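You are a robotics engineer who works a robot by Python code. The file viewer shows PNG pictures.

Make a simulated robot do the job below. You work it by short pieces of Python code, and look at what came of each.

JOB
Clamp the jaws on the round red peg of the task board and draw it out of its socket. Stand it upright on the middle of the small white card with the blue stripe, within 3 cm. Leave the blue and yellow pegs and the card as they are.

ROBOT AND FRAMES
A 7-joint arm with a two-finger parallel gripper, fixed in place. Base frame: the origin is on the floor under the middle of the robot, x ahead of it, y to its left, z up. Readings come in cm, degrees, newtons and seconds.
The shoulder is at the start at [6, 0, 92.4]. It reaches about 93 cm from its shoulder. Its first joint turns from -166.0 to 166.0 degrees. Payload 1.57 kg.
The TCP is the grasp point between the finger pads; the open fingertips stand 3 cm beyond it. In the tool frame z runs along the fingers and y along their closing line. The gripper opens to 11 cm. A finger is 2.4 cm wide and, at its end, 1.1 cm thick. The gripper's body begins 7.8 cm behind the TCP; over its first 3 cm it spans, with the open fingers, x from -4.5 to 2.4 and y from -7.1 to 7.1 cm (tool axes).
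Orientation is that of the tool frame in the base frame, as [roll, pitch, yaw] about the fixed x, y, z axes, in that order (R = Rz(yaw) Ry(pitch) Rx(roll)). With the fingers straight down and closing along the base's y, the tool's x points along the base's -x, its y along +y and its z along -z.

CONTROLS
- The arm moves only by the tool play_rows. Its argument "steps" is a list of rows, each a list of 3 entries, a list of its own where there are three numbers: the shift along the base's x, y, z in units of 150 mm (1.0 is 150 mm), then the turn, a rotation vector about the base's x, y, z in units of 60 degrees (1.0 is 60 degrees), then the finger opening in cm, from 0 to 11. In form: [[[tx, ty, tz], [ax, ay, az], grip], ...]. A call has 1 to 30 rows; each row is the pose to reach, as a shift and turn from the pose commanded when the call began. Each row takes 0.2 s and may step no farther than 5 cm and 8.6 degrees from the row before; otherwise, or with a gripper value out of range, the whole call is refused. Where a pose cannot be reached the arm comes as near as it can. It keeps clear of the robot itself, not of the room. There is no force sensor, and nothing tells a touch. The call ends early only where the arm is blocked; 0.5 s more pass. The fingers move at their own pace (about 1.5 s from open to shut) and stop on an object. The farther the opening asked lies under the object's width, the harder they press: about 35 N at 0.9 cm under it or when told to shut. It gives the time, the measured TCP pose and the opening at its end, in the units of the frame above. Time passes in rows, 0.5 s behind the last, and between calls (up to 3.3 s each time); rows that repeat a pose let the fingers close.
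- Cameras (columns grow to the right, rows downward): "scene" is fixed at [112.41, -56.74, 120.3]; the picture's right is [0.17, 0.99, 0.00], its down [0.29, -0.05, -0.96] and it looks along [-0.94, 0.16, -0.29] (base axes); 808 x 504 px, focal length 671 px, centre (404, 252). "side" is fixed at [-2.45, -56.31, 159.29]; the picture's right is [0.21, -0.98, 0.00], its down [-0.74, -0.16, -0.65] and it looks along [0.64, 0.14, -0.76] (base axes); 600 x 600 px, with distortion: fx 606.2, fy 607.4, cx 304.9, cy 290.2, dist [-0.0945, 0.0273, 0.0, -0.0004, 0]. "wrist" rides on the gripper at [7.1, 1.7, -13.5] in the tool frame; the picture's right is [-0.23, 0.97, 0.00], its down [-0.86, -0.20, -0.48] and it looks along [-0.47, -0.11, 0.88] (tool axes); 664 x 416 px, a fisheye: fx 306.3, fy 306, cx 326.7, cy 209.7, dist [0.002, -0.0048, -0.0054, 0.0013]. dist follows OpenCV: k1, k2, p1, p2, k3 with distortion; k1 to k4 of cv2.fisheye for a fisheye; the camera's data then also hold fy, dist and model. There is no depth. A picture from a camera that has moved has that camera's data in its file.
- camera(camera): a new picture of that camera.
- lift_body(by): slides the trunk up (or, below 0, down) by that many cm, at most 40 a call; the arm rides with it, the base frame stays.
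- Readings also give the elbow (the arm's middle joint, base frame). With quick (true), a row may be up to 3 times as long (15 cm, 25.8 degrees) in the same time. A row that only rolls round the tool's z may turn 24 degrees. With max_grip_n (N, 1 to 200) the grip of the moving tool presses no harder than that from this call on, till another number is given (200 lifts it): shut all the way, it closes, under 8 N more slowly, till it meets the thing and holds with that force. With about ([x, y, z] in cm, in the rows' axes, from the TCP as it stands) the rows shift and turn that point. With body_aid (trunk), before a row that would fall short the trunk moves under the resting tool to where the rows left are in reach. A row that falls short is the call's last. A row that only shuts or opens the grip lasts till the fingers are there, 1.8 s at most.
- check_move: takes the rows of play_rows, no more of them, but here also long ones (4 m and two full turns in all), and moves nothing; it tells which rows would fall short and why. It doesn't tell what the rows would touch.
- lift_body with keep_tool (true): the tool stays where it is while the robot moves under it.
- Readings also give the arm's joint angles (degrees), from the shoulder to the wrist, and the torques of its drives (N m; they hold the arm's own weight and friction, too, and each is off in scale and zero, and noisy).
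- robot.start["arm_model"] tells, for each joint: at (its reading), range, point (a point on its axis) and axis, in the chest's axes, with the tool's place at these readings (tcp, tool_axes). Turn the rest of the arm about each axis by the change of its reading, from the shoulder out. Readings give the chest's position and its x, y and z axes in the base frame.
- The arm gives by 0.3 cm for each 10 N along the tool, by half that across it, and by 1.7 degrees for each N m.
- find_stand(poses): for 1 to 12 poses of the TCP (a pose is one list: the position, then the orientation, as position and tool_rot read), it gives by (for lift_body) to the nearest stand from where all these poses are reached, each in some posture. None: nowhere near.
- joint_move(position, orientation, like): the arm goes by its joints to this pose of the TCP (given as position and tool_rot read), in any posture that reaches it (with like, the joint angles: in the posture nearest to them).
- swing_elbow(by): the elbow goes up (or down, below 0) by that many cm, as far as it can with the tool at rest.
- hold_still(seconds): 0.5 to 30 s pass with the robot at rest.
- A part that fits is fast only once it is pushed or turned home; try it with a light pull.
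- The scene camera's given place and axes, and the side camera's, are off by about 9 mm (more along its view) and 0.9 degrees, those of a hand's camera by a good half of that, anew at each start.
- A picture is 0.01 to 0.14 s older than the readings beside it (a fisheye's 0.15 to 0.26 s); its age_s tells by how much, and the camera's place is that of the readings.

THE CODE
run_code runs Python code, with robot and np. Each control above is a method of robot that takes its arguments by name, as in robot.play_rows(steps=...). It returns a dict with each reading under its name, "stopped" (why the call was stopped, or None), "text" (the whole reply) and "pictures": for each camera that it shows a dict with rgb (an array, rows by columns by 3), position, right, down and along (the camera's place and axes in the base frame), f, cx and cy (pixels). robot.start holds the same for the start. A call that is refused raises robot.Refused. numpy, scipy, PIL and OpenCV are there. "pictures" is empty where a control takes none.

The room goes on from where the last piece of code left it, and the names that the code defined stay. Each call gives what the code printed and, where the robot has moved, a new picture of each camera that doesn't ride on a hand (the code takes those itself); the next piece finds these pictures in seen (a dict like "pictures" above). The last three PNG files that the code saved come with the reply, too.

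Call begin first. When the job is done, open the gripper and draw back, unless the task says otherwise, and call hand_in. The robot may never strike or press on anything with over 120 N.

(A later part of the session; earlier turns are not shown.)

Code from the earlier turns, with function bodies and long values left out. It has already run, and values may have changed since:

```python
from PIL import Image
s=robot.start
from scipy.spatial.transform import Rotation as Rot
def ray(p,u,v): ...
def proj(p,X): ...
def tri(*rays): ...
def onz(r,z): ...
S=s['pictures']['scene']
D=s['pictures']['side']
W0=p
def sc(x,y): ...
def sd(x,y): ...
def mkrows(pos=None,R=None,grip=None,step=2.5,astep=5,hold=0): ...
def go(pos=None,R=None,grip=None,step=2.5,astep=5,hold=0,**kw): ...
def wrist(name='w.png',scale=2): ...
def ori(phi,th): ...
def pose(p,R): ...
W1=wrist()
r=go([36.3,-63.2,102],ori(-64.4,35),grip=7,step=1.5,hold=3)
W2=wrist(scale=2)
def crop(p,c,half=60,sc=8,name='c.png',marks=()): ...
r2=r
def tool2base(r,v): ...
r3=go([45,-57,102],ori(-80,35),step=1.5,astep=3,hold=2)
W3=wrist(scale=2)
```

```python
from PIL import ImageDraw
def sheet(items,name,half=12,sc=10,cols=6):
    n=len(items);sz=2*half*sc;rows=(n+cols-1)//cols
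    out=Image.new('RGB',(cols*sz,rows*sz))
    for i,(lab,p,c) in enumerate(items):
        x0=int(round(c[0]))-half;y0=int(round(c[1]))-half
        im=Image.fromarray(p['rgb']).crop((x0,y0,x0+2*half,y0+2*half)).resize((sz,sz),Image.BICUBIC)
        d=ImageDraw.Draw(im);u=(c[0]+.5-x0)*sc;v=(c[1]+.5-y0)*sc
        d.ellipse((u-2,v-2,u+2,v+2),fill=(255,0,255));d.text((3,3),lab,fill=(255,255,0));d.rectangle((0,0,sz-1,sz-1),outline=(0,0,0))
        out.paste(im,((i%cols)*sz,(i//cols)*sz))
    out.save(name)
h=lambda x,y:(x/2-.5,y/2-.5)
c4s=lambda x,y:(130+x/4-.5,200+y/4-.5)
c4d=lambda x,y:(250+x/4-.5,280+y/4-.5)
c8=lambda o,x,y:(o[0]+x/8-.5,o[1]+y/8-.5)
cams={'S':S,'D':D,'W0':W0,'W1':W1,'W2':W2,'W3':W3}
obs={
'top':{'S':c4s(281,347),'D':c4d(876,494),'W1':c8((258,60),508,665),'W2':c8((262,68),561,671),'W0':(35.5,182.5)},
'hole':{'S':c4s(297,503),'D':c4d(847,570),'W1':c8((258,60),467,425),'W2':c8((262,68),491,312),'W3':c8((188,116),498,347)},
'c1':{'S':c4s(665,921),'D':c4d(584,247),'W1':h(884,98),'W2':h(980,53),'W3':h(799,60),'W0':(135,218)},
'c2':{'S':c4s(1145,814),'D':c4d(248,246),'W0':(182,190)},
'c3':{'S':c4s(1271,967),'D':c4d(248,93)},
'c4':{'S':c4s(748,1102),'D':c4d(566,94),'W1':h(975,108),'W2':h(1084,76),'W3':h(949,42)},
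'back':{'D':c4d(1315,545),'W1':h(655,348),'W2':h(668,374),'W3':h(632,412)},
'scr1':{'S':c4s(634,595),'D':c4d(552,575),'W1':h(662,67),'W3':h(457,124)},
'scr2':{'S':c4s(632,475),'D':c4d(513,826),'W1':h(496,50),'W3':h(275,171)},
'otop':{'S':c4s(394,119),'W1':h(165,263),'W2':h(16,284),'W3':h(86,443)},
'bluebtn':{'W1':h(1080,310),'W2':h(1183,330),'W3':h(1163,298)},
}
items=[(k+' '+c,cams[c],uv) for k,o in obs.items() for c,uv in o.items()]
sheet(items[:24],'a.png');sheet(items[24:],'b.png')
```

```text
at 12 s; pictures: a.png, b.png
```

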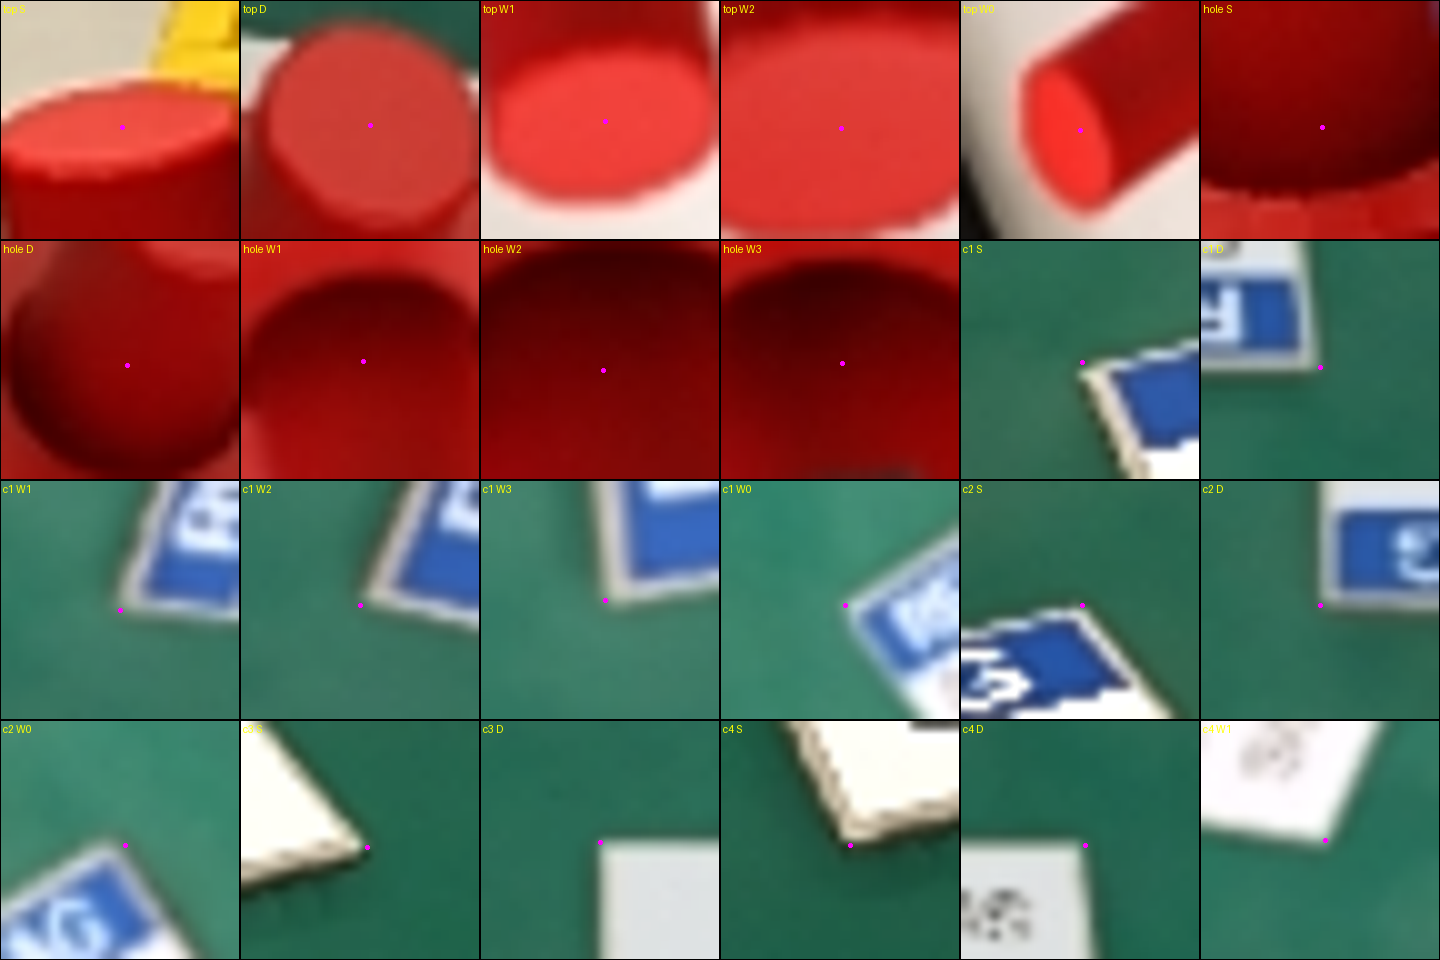

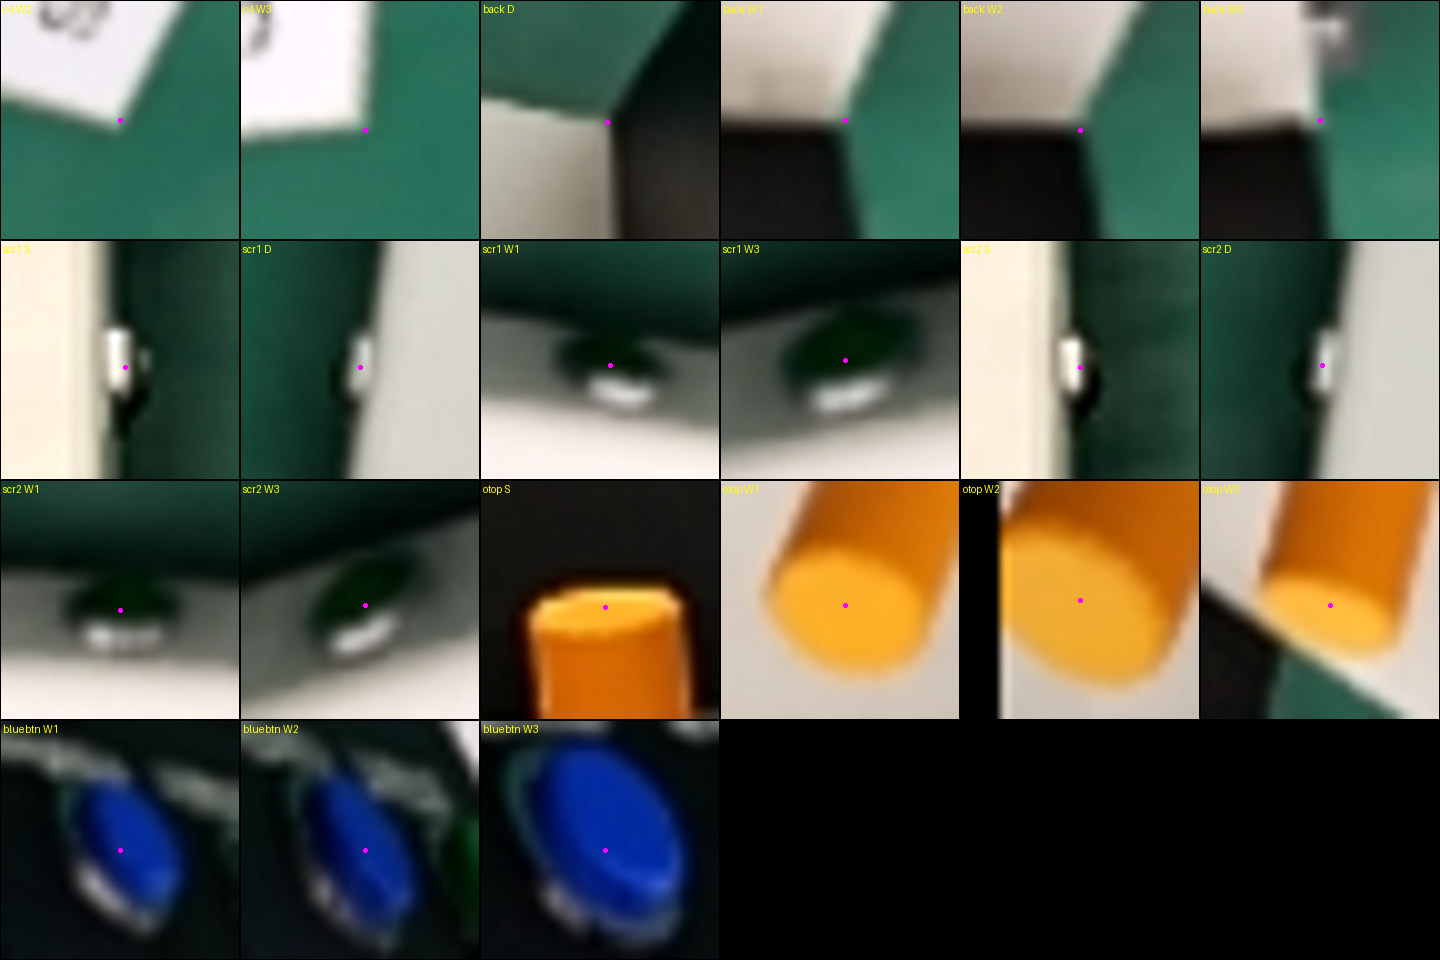

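```python
from scipy.optimize import least_squares
def adj(k,c,dx,dy): obs[k][c]=(obs[k][c][0]+dx,obs[k][c][1]+dy)
adj('top','W0',-1.2,.7);adj('c1','S',-.3,.8);adj('c2','W0',-1.3,-.5);adj('c4','S',0,-1);adj('c4','W2',0,.8);adj('c1','W2',.4,-.3);adj('top','S',-.4,0);adj('top','W1',-.4,.3)
adj('otop','W2',-.7,.7);adj('otop','W3',0,1);adj('otop','W1',.2,.5);adj('bluebtn','W1',1,-1.5);adj('bluebtn','W2',0,-1.7);adj('bluebtn','W3',1.3,-3.2);adj('back','W3',-.5,.5)
def corr(p,q):
    B=np.array([p['right'],p['down'],p['along']]).T
    o=dict(p);B2=B@Rot.from_rotvec(q[3:6],degrees=True).as_matrix()
    o['position']=np.array(p['position'])+B@q[:3];o['right'],o['down'],o['along']=B2.T
    return o
wposes={'W0':s,'W2':r2,'W3':r3}
tipobs=[]
def solve(use_tips):
    names=list(obs);X0=[tri(*[ray(cams[c],*uv) for c,uv in obs[k].items()])[0] for k in names]
    wn=[c for c in cams if c[0]=='W']
    def unpack(x):
        q={'S':x[0:6],'D':x[6:12],'W':x[12:18]}
        cc={c:corr(cams[c],q[c[0]]) for c in cams}
        for i,c in enumerate(wn): cc[c]=corr(cc[c],x[18+6*i:24+6*i])
        return q,cc,dict(zip(names,x[18+6*len(wn):].reshape(-1,3)))
    def res(x):
        q,cc,P=unpack(x);o=[]
        for k in names:
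            for c,uv in obs[k].items(): o+=list((proj(cc[c],P[k])-uv)/(1.2 if k in('hole','scr1','scr2','bluebtn') else .6))
        o+=list(q['S']/[.5,.5,.9,.5,.5,.5])+list(q['D']/[.5,.5,.9,.5,.5,.5])+list(q['W']/[.3,.3,.5,.35,.35,.35])
        o+=list((x[18:18+6*len(wn)].reshape(-1,6)/[.05,.05,.05,.1,.1,.1]).ravel())
        o+=[(P[a][2]-P['c1'][2])/.03 for a in('c2','c3','c4')]
        o+=list((P['top']-P['hole'])[:2]/.1)
        if use_tips:
            for c,X,uv in tipobs: o+=list((proj(corr(cams[c],q[c[0]]),X)-uv)/1.5)
        return np.array(o)
    x0=np.r_[np.zeros(18+6*len(wn)),np.ravel(X0)]
    f=least_squares(res,x0,loss='soft_l1')
    q,cc,P=unpack(f.x)
    print('cost',f.cost,q)
    cov=np.linalg.inv(f.jac.T@f.jac);sg=np.sqrt(np.diag(cov))[18+6*len(wn):].reshape(-1,3)
    for k,g in zip(names,sg): print(k,P[k],g,{c:tuple(np.round(proj(cc[c],P[k])-uv,1).tolist()) for c,uv in obs[k].items()})
    return q,cc,P
q,cc,P=solve(False)
for y in(-3.5,3.5):
    for x in (1.2,-1.2):
        print(x,y,(proj(corr(W2,q['W']),tool2base(r2,[x,y,3]))+.5)*2)
```

```text
cost 10.521490829356097 {'S': array([-0.13, -0.03,  0.17, -0.31, -0.2 ,  0.65]), 'D': array([-0.01, -0.01,  0.16,  0.07, -0.28, -0.89]), 'W': array([ 0.16,  0.07,  1.05, -0.03, -0.08,  0.1 ])}
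top [ 38.97 -67.92  94.83] [0.17 0.21 0.3 ] {'S': (0.2, -0.1), 'D': (0.3, 0.1), 'W1': (0.4, -0.2), 'W2': (-0.2, 0.1), 'W0': (-0.0, -0.1)}
hole [ 38.94 -67.91  90.05] [0.17 0.22 0.32] {'S': (0.2, 0.3), 'D': (-0.5, 0.4), 'W1': (0.1, 0.3), 'W2': (0.1, 0.7), 'W3': (0.3, -0.3)}
c1 [ 53.99 -58.14  84.62] [0.19 0.22 0.32] {'S': (0.2, -0.3), 'D': (-0.2, -0.0), 'W1': (-0.3, -0.2), 'W2': (0.0, 0.1), 'W3': (0.2, 0.4), 'W0': (-0.1, 0.5)}
c2 [ 51.15 -45.73  84.63] [0.2  0.2  0.33] {'S': (0.1, 0.3), 'D': (0.3, 0.2), 'W0': (0.2, -0.3)}
c3 [ 58.55 -44.09  84.61] [0.23 0.22 0.33] {'S': (0.1, -0.0), 'D': (0.2, 0.0)}
c4 [ 61.4  -56.46  84.62] [0.21 0.23 0.33] {'S': (-0.3, 0.1), 'D': (-0.3, -0.1), 'W1': (0.2, 0.3), 'W2': (-0.0, 0.1), 'W3': (-0.2, -0.5)}
back [ 44.88 -84.13  87.55] [0.2  0.31 0.38] {'D': (0.1, -0.2), 'W1': (-0.5, 0.0), 'W2': (0.2, 0.0), 'W3': (-0.1, -0.2)}
scr1 [ 38.83 -58.76  86.36] [0.17 0.21 0.33] {'S': (-0.4, -0.1), 'D': (-0.5, 0.2), 'W1': (0.1, -0.0), 'W3': (0.1, 0.0)}
scr2 [ 29.84 -58.81  86.4 ] [0.17 0.2  0.34] {'S': (-0.5, 0.4), 'D': (-0.3, -0.3), 'W1': (0.1, -0.1), 'W3': (-0.4, 0.1)}
otop [ 11.48 -67.09  94.03] [0.24 0.25 0.33] {'S': (-0.1, 0.0), 'W1': (0.1, -0.2), 'W2': (-0.1, -0.0), 'W3': (0.1, 0.2)}
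bluebtn [ 76.49 -64.97  93.9 ] [0.87 0.52 0.52] {'W1': (0.2, -0.1), 'W2': (0.1, 0.8), 'W3': (-0.3, -0.5)}
1.2 -3.5 [517.55 356.2 ]
-1.2 -3.5 [543.58 428.98]
1.2 3.5 [765.88 300.51]
-1.2 3.5 [778.98 379.49]
at 12 s; pictures: none, as the robot has not moved
```

```python
tipobs=[('W2',tool2base(r2,[1.2,-3.5,3]),h(514,342)),('W2',tool2base(r2,[-1.2,-3.5,3]),h(541,412)),('W2',tool2base(r2,[1.2,3.5,3]),h(766,282))]
qa,cca,Pa=q,cc,P
q,cc,P=solve(True)
def overlay(p,r,c,name,half=50,sc=10,extra=()):
    x0=int(c[0])-half;y0=int(c[1])-half
    im=Image.fromarray(p['rgb']).crop((x0,y0,x0+2*half,y0+2*half)).resize((2*half*sc,2*half*sc),Image.BICUBIC)
    d=ImageDraw.Draw(im);g=r['finger_gap']/2
    T=lambda X:tuple((proj(p,X)+.5-[x0,y0])*sc)
    for sg in(-1,1):
        d.line([T(tool2base(r,v)) for v in([1.2,sg*g,-3],[1.2,sg*g,3],[-1.2,sg*g,3],[-1.2,sg*g,-3])],fill=(255,0,255))
        d.line([T(tool2base(r,v)) for v in([1.2,sg*g,3],[1.2,sg*(g+1.1),3],[-1.2,sg*(g+1.1),3],[-1.2,sg*g,3])],fill=(0,255,255))
    for L in extra: d.line([T(X) for X in L],fill=(255,255,0))
    im.save(name)
overlay(corr(seen['scene'],q['S']),r3,(295,240),'a.png')
overlay(corr(seen['side'],q['D']),r3,(390,320),'b.png')
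overlay(corr(W3,q['W']),r3,(325,190),'c.png',half=100,sc=5)
```

```text
cost 14.246436061866014 {'S': array([-0.34, -0.27, -0.02, -0.24, -0.09,  0.82]), 'D': array([ 0.04, -0.16, -0.01,  0.18, -0.19, -0.7 ]), 'W': array([ 0.3 ,  0.55,  0.96,  0.08, -0.31,  0.22])}
top [ 38.99 -68.01  95.24] [0.09 0.2  0.18] {'S': (0.1, -0.2), 'D': (0.4, -0.1), 'W1': (0.6, -0.3), 'W2': (-0.2, -0.0), 'W0': (-0.1, -0.4)}
hole [ 38.95 -68.    90.47] [0.1  0.21 0.2 ] {'S': (0.2, 0.3), 'D': (-0.4, 0.4), 'W1': (0.2, 0.3), 'W2': (0.0, 0.7), 'W3': (0.5, -0.3)}
c1 [ 54.07 -58.28  85.01] [0.13 0.21 0.22] {'S': (0.1, -0.3), 'D': (-0.2, 0.0), 'W1': (-0.3, -0.3), 'W2': (-0.0, 0.0), 'W3': (0.3, 0.3), 'W0': (-0.2, 0.5)}
c2 [ 51.28 -45.87  85.02] [0.15 0.19 0.22] {'S': (0.1, 0.3), 'D': (0.2, 0.2), 'W0': (0.1, -0.2)}
c3 [ 58.7  -44.26  85.01] [0.19 0.21 0.22] {'S': (0.1, -0.1), 'D': (0.2, 0.0)}
c4 [ 61.49 -56.63  85.01] [0.16 0.22 0.22] {'S': (-0.4, 0.1), 'D': (-0.3, -0.1), 'W1': (0.2, 0.3), 'W2': (-0.0, 0.1), 'W3': (-0.2, -0.6)}
back [ 44.82 -84.2   87.94] [0.15 0.3  0.26] {'D': (0.0, -0.1), 'W1': (-0.4, 0.0), 'W2': (0.2, 0.1), 'W3': (-0.1, -0.2)}
scr1 [ 38.87 -58.84  86.77] [0.11 0.2  0.22] {'S': (-0.4, -0.2), 'D': (-0.6, 0.3), 'W1': (0.1, -0.0), 'W3': (0.2, 0.0)}
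scr2 [ 29.88 -58.86  86.82] [0.12 0.19 0.22] {'S': (-0.4, 0.2), 'D': (-0.3, -0.1), 'W1': (0.1, -0.0), 'W3': (-0.2, 0.1)}
otop [ 11.48 -67.08  94.45] [0.21 0.23 0.21] {'S': (-0.0, 0.1), 'W1': (0.0, -0.2), 'W2': (-0.1, -0.0), 'W3': (0.1, 0.3)}
bluebtn [ 76.58 -65.25  94.28] [0.88 0.51 0.45] {'W1': (0.2, -0.0), 'W2': (0.1, 0.9), 'W3': (-0.4, -0.6)}
at 12 s; pictures: a.png, b.png, c.png
```

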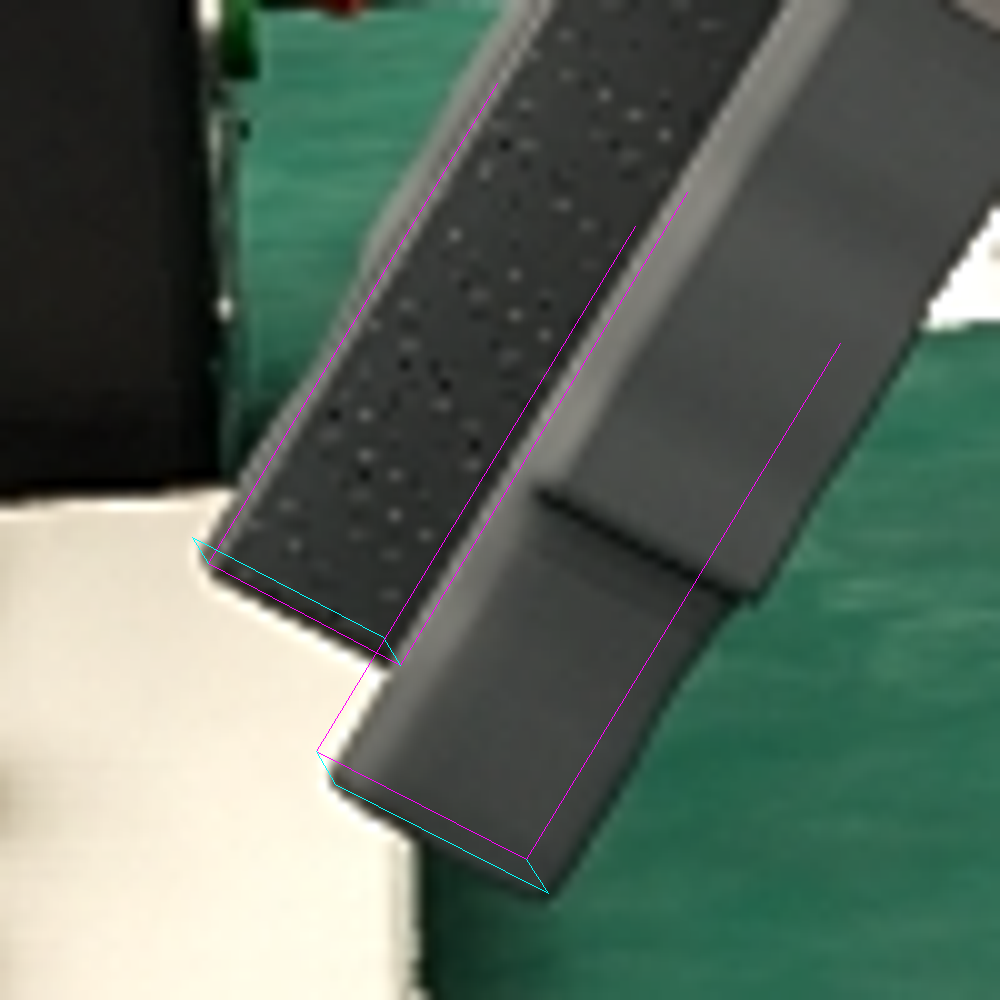

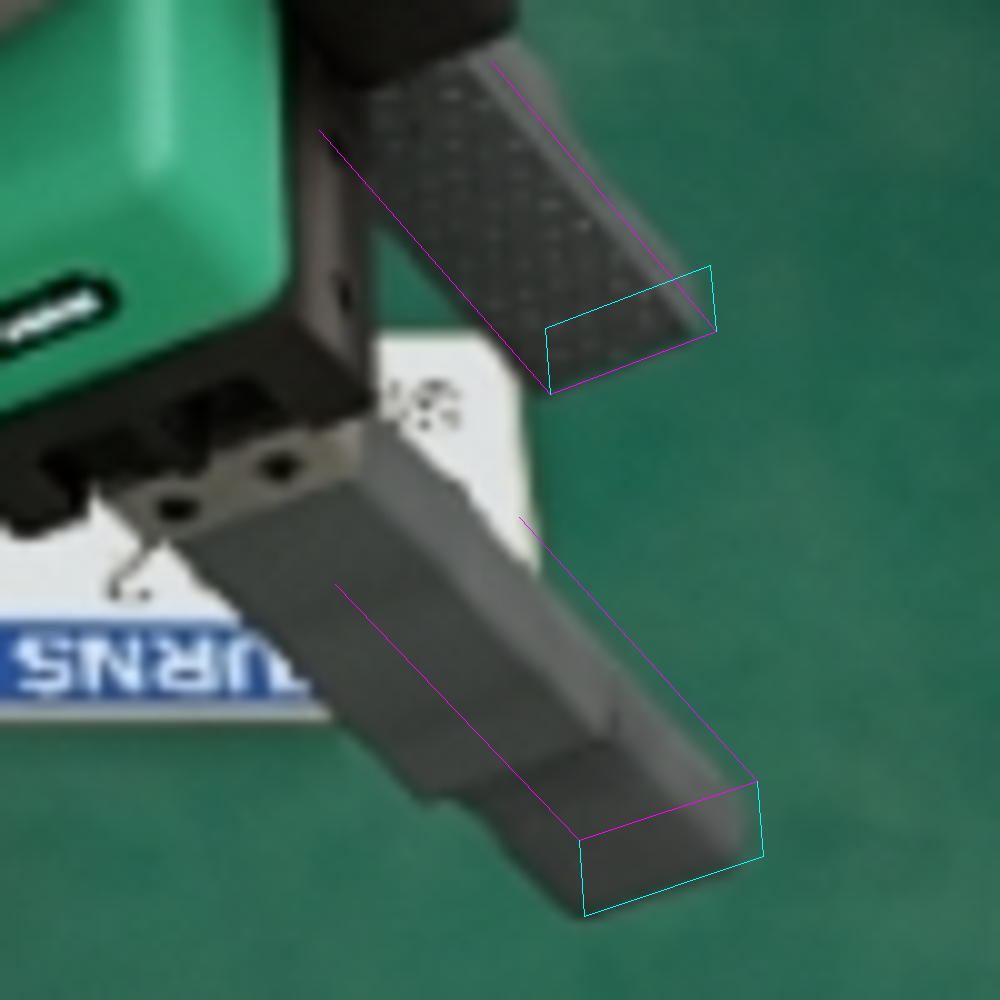

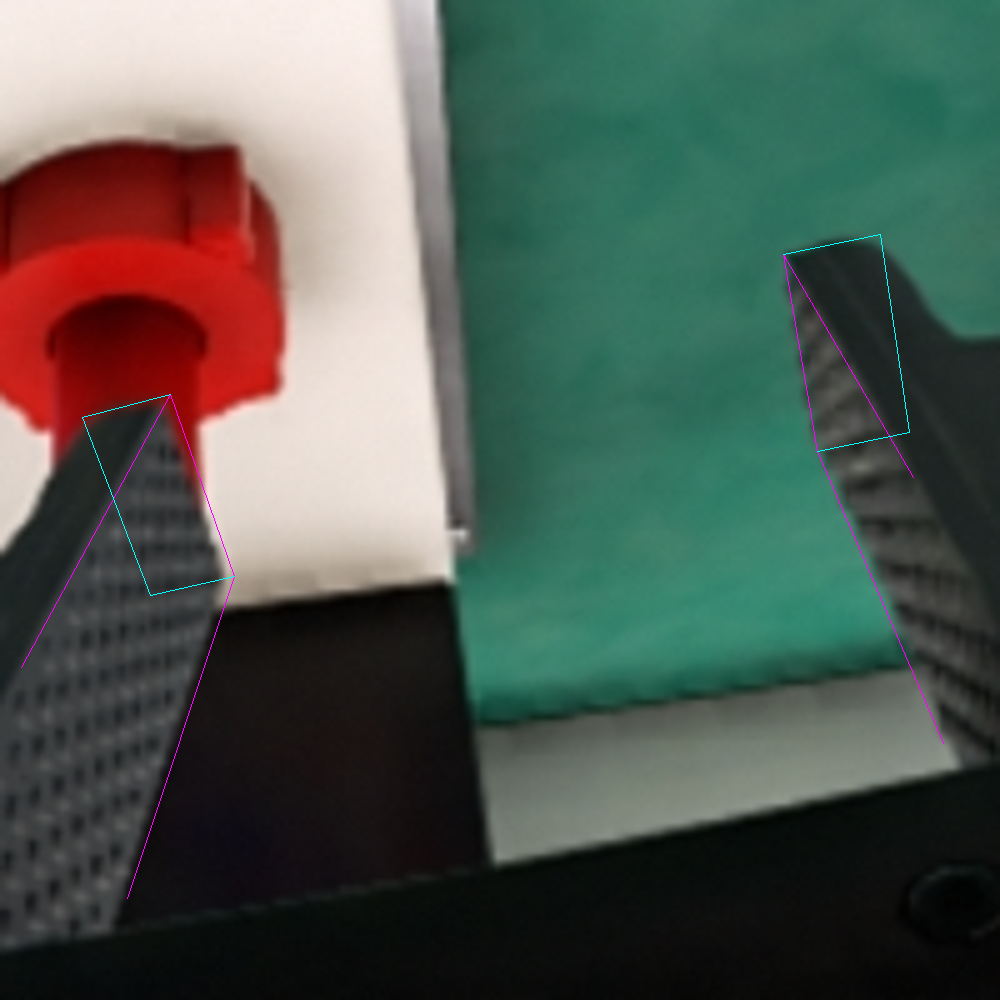

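```python
peg=np.array([38.98,-68.0]);phi=-64.2;th=35
Rg=ori(phi,th);tz=Rg.apply([0,0,1]);rad=np.array([np.cos(np.radians(phi)),np.sin(np.radians(phi))])
G=np.r_[peg-0.69*rad,94.35];print(G)
go([36.5,-62.8,102],Rg,step=1.5,astep=3)
rows,*_=mkrows(G);print(robot.check_move(steps=rows)['text'])
r4=go(G-4*tz+[0,0,0.5],Rg,grip=6,step=1,hold=2)
W4=wrist()
def circ(c,z,rr): return [np.array([c[0]+rr*np.cos(a),c[1]+rr*np.sin(a),z]) for a in np.linspace(0,2*np.pi,40)]
ex=[circ(peg,95.24,1.3),circ(peg,90.47,1.4)]
overlay(corr(W4,q['W']),r4,(325,160),'c.png',half=100,sc=5,extra=ex)
```

```text
[ 38.68 -67.38  94.35]
None [36.48, -62.77, 101.89] [179.8, 35.0, 115.8] 7.01 [64.1, 21.6, 27.1, 62.2, -0.2, 34.1, 0.1] [0.42, -20.9, -17.46, -8.85, -0.12, -0.82, -0.02]
every row is in reach
None [37.67, -65.51, 98.18] [179.8, 35.0, 115.8] 6.01 [64.2, 30.7, 25.7, 55.6, -0.2, 33.0, 0.1] [-0.42, -22.48, -17.0, -8.44, -0.12, -0.74, 0.04]
at 16 s; pictures: scene, side, w.png, c.png
```

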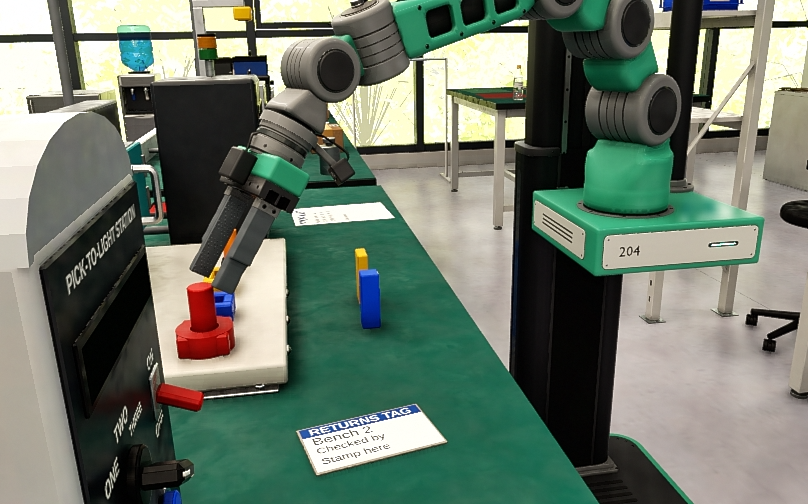

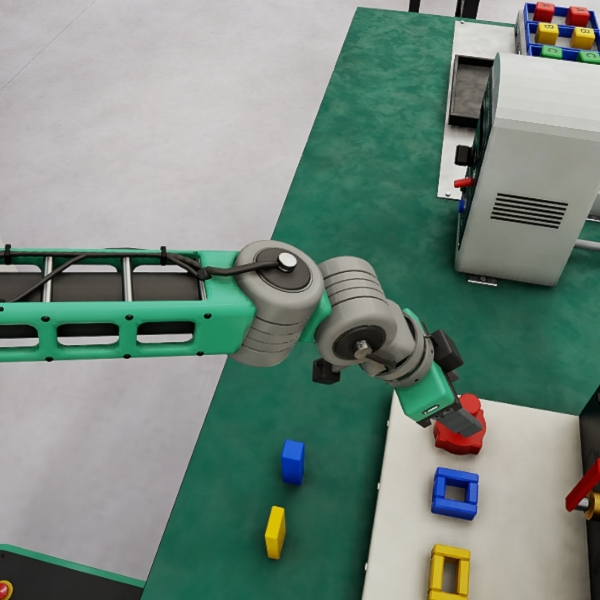

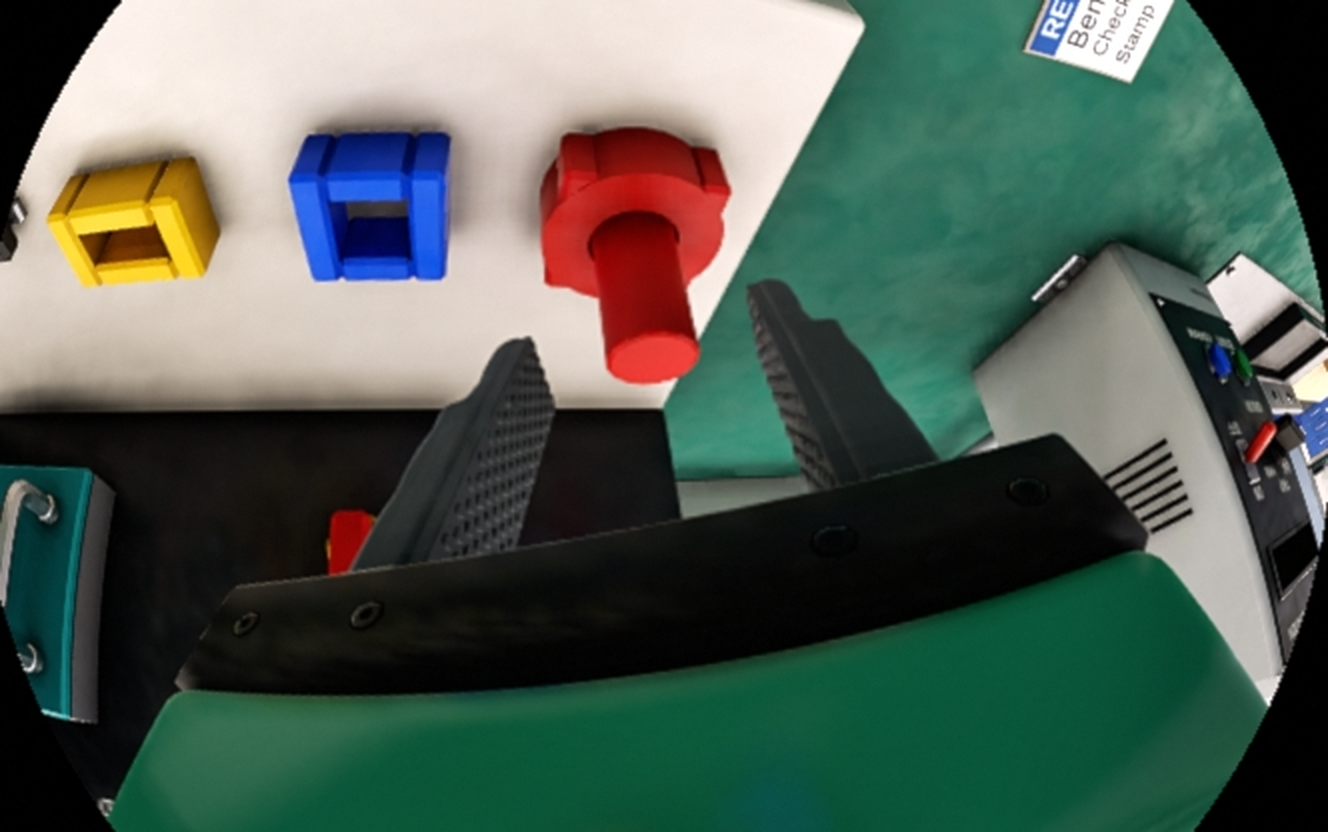

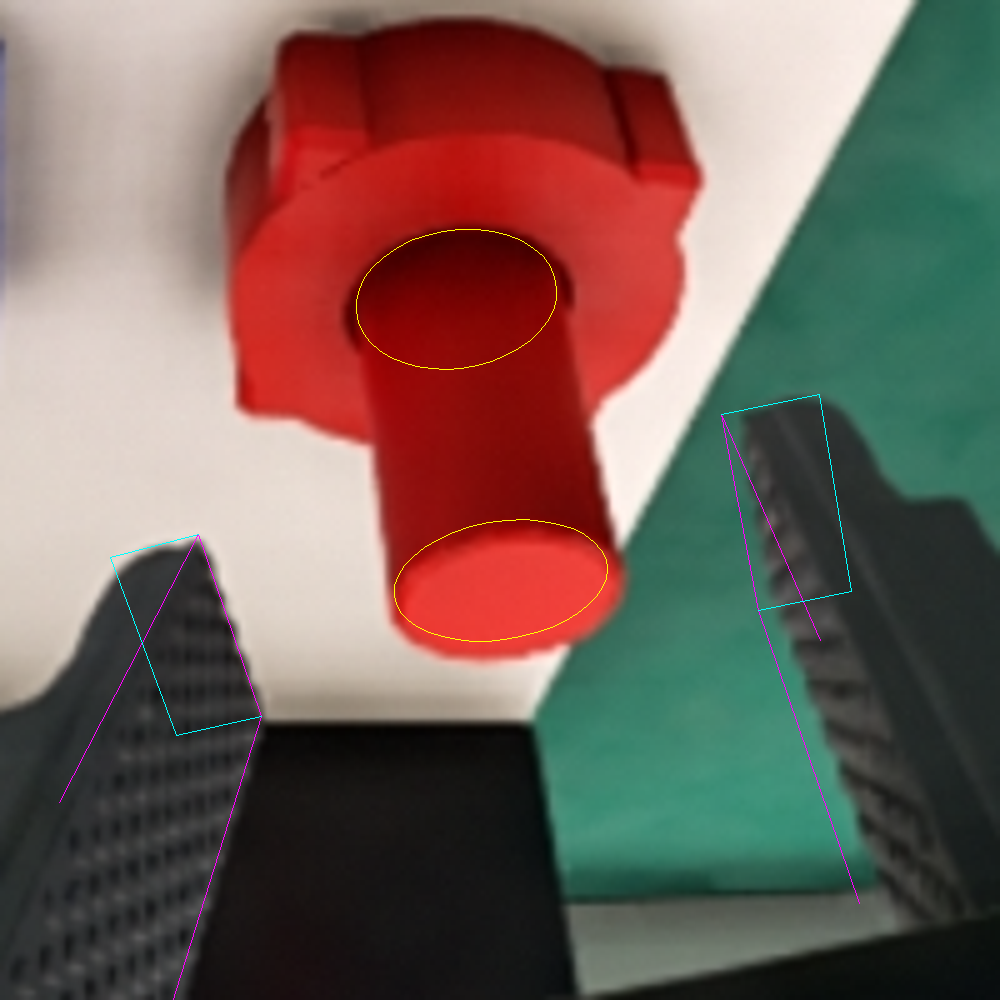

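```python
r5=go(G,Rg,grip=5,step=0.6,hold=2)
W5=wrist()
ex=[circ(peg,95.24,1.42),circ(peg,90.47,1.55)]
overlay(corr(W5,q['W']),r5,(325,175),'c.png',half=100,sc=5,extra=ex)
Sx=robot.camera(camera='scene')['pictures']['scene']
overlay(corr(Sx,q['S']),r5,(205,305),'a.png',half=62,sc=8,extra=ex)
```

```text
None [38.7, -67.43, 94.34] [179.8, 35.0, 115.8] 5.01 [64.3, 39.1, 24.2, 49.7, -0.3, 32.0, 0.0] [0.15, -24.05, -17.68, -8.53, -0.09, -0.8, 0.01]
at 18 s; pictures: scene, side, w.png, c.png, a.png
```

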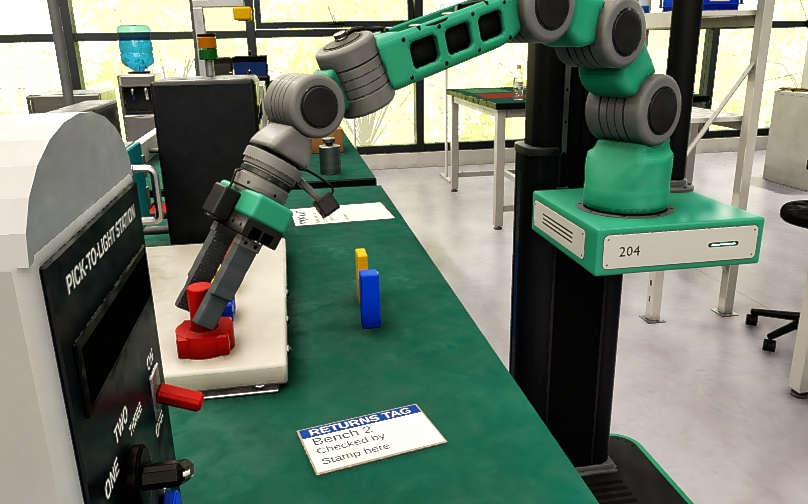

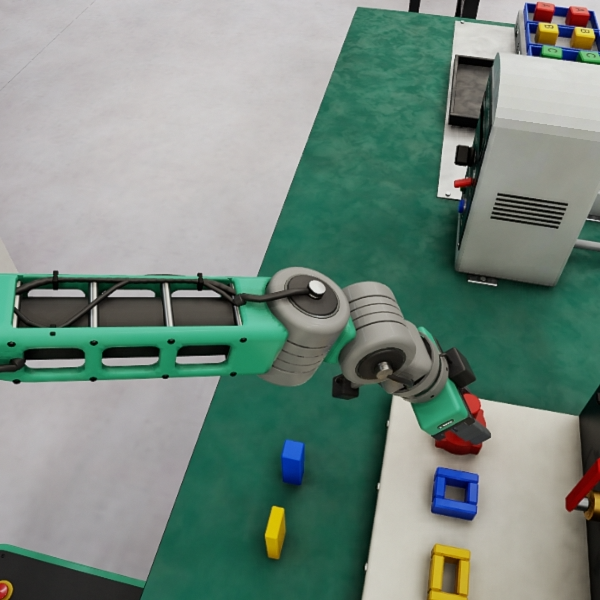

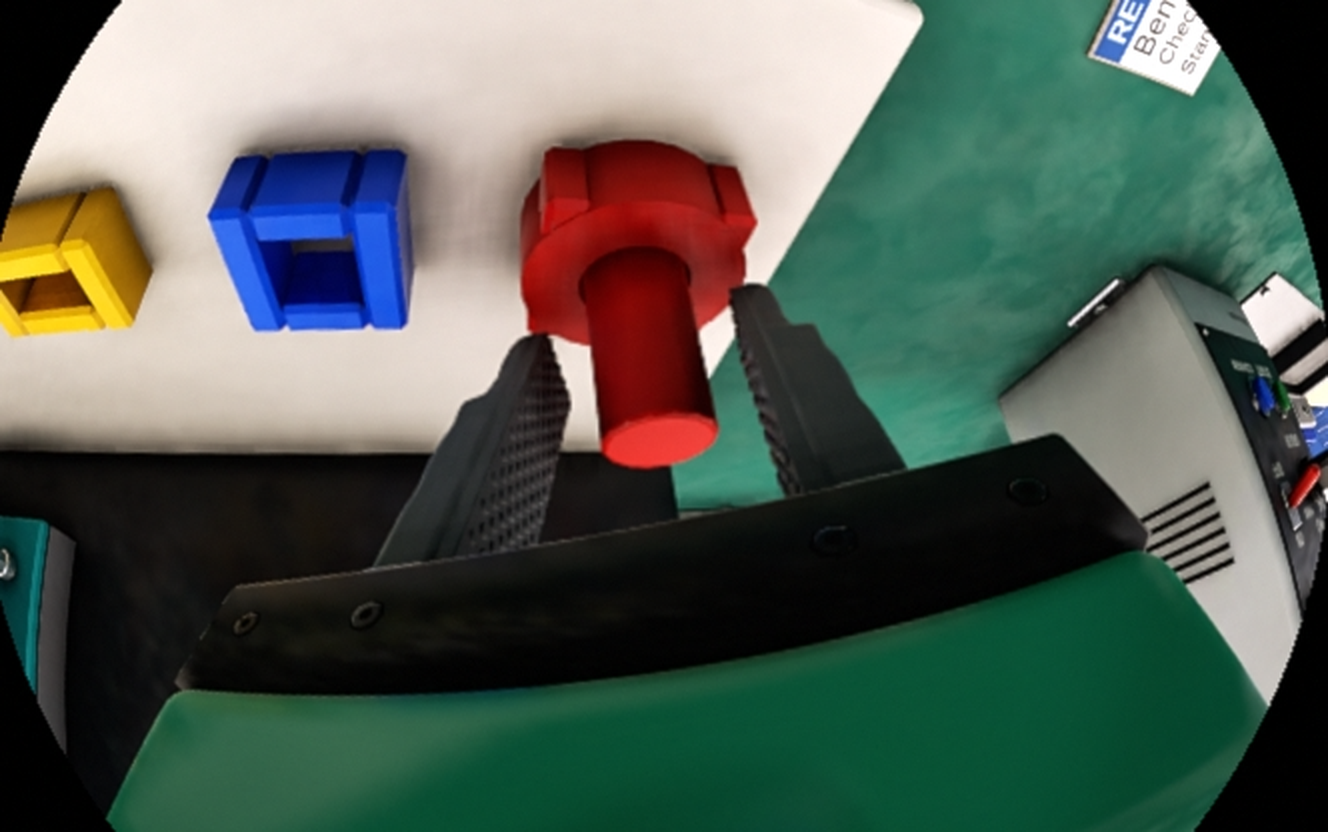

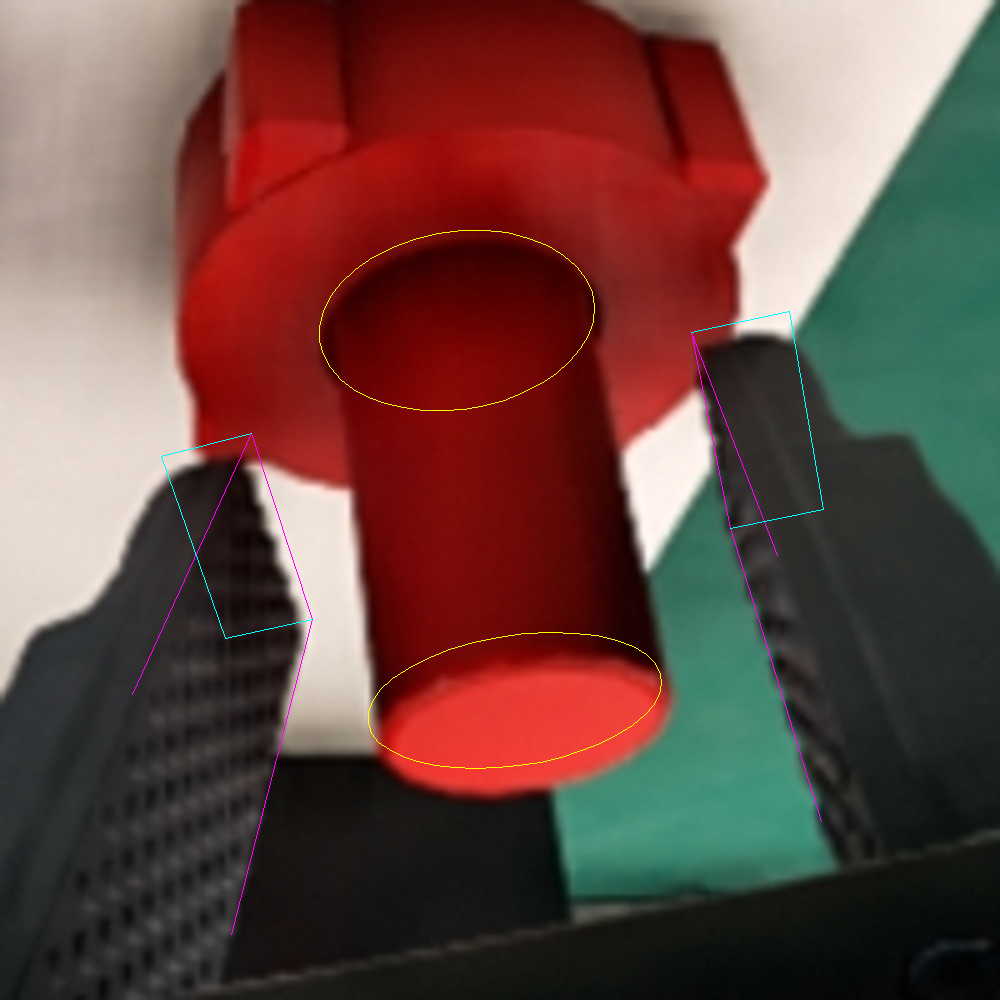

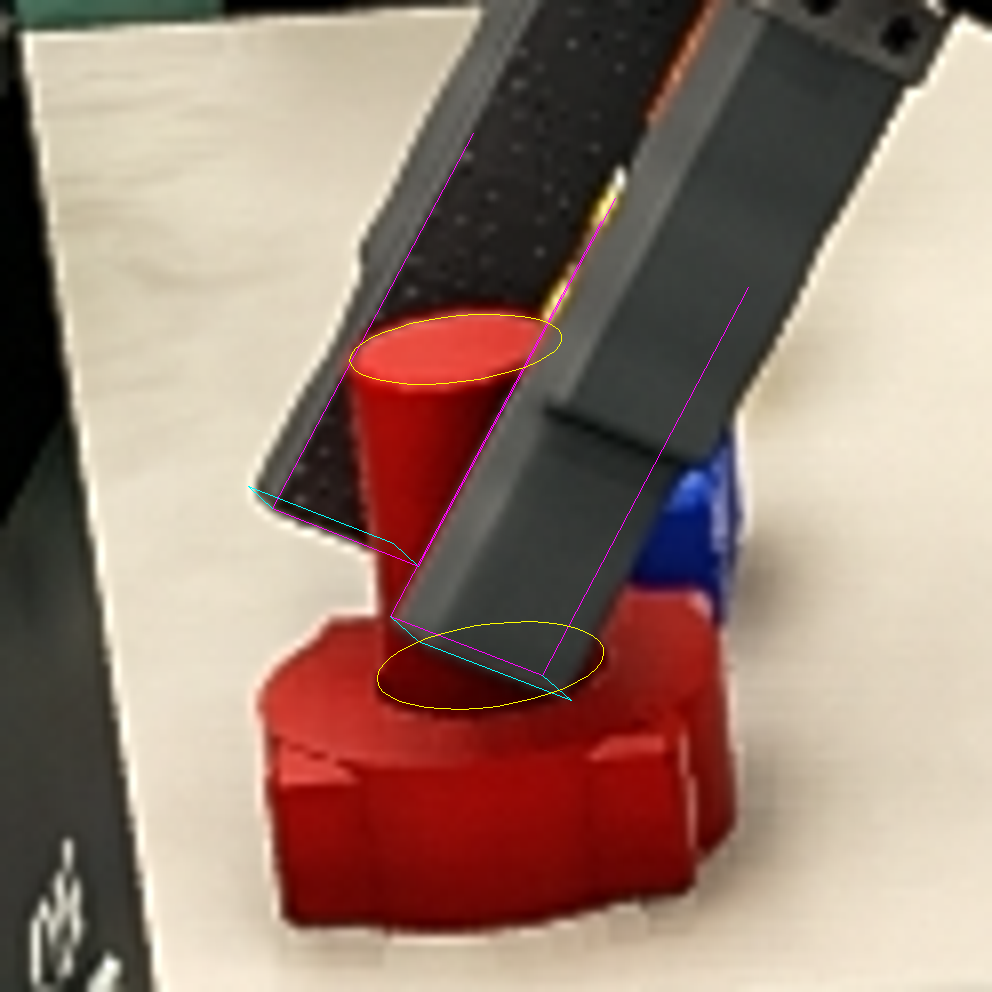

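```python
r6=go(grip=0,hold=6,max_grip_n=25)
W6=wrist()
overlay(corr(W6,q['W']),r6,(325,175),'c.png',half=100,sc=5,extra=ex)
```

```text
None [38.7, -67.46, 94.3] [179.8, 35.0, 115.8] 2.75 [64.3, 39.3, 24.2, 49.6, -0.3, 32.0, 0.0] [-0.27, -23.69, -17.63, -8.72, -0.03, -0.72, 0.07]
at 21 s; pictures: scene, side, w.png, c.png
```

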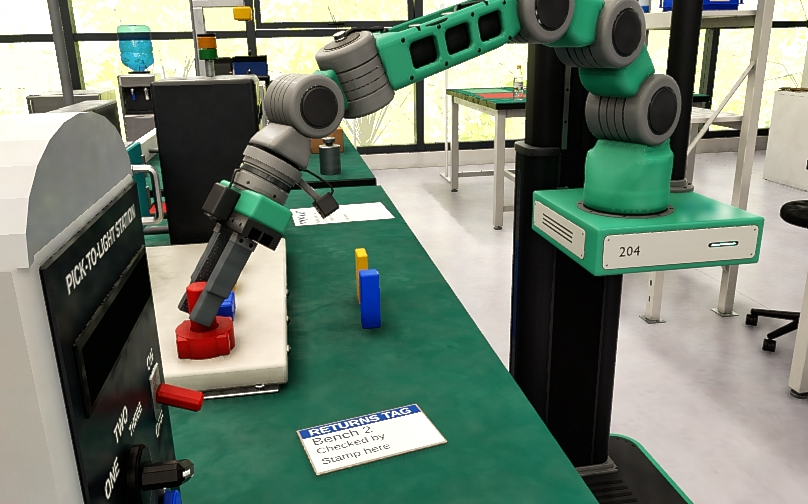

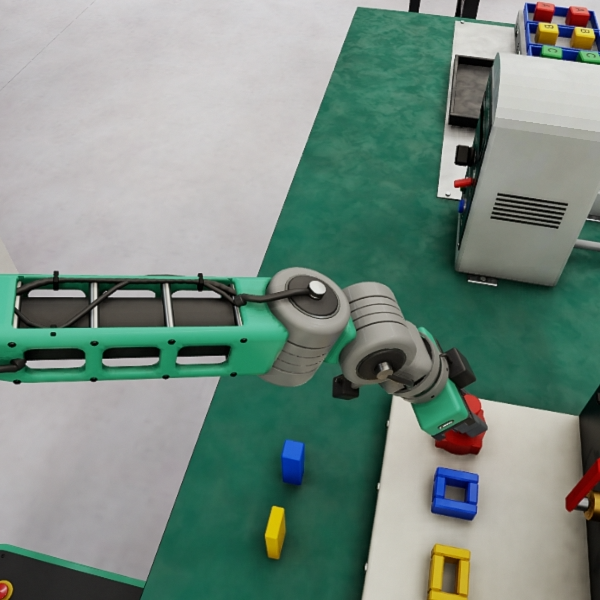

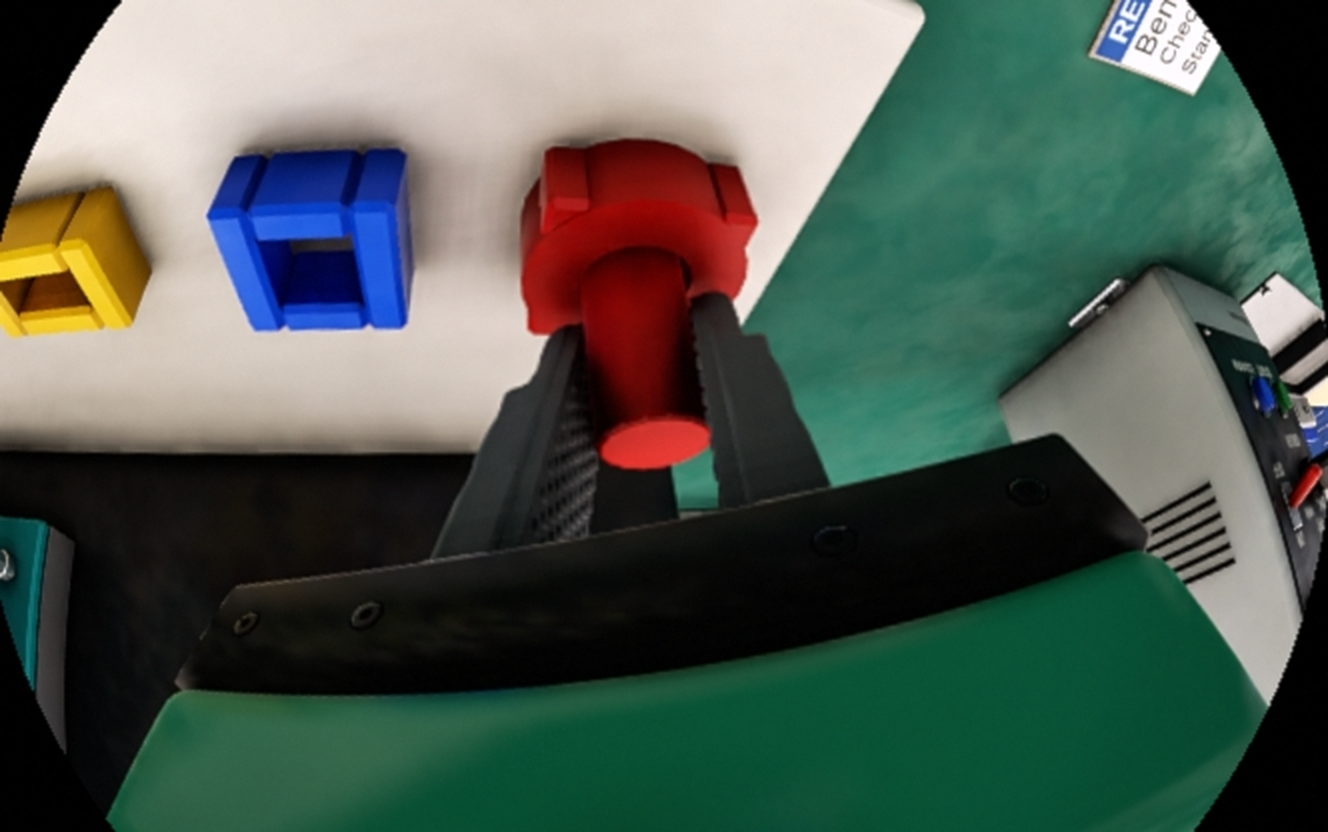

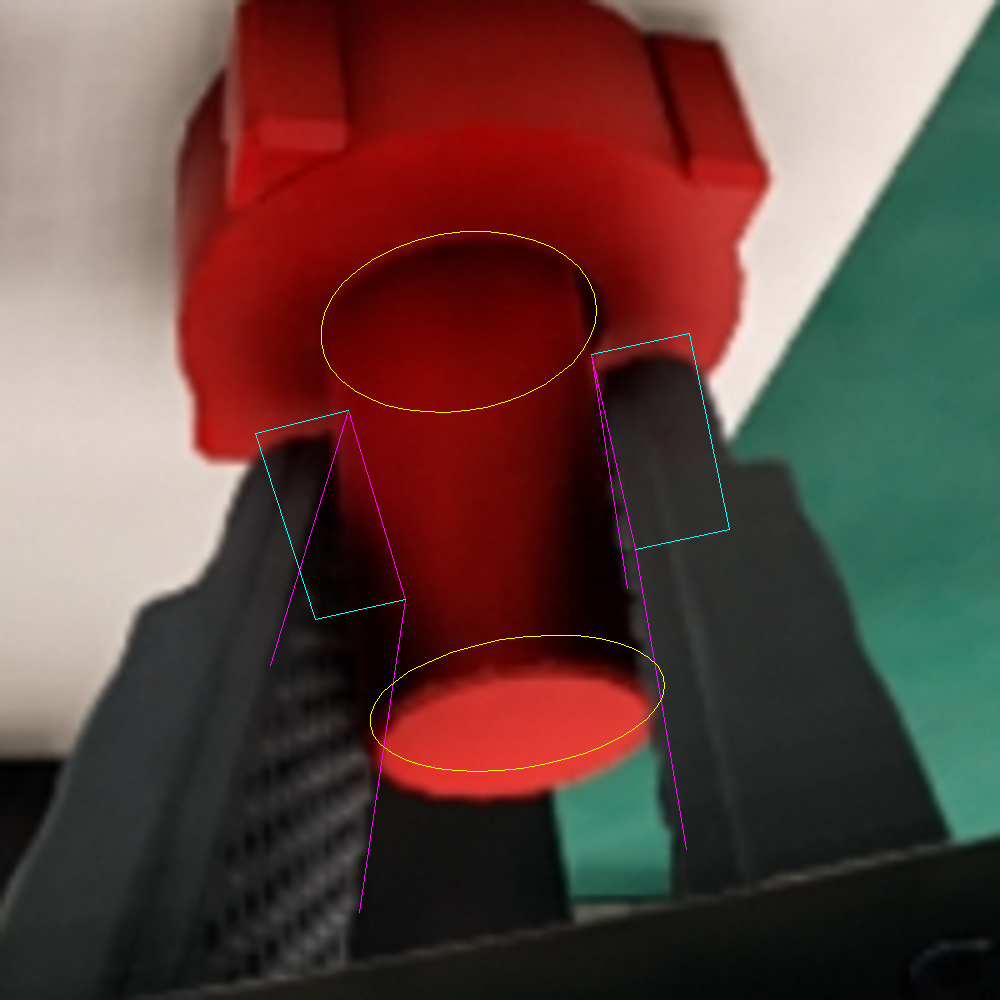

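```python
r7=go(G+[0,0,1.5],step=0.25,hold=1)
W7=wrist()
crop(seen['scene'],(205,305),name='a.png')
crop(robot.camera(camera='scene')['pictures']['scene'],(205,305),name='b.png')
```

```text
None [38.75, -67.41, 95.92] [179.8, 35.0, 115.8] 2.8 [64.2, 38.3, 23.6, 49.6, -0.2, 33.5, 0.1] [-0.21, -23.69, -19.12, -9.47, 0.06, -0.74, 0.02]
a.png origin 145 245 scale 8
b.png origin 145 245 scale 8
at 22 s; pictures: scene, side, w.png, a.png, b.png
```

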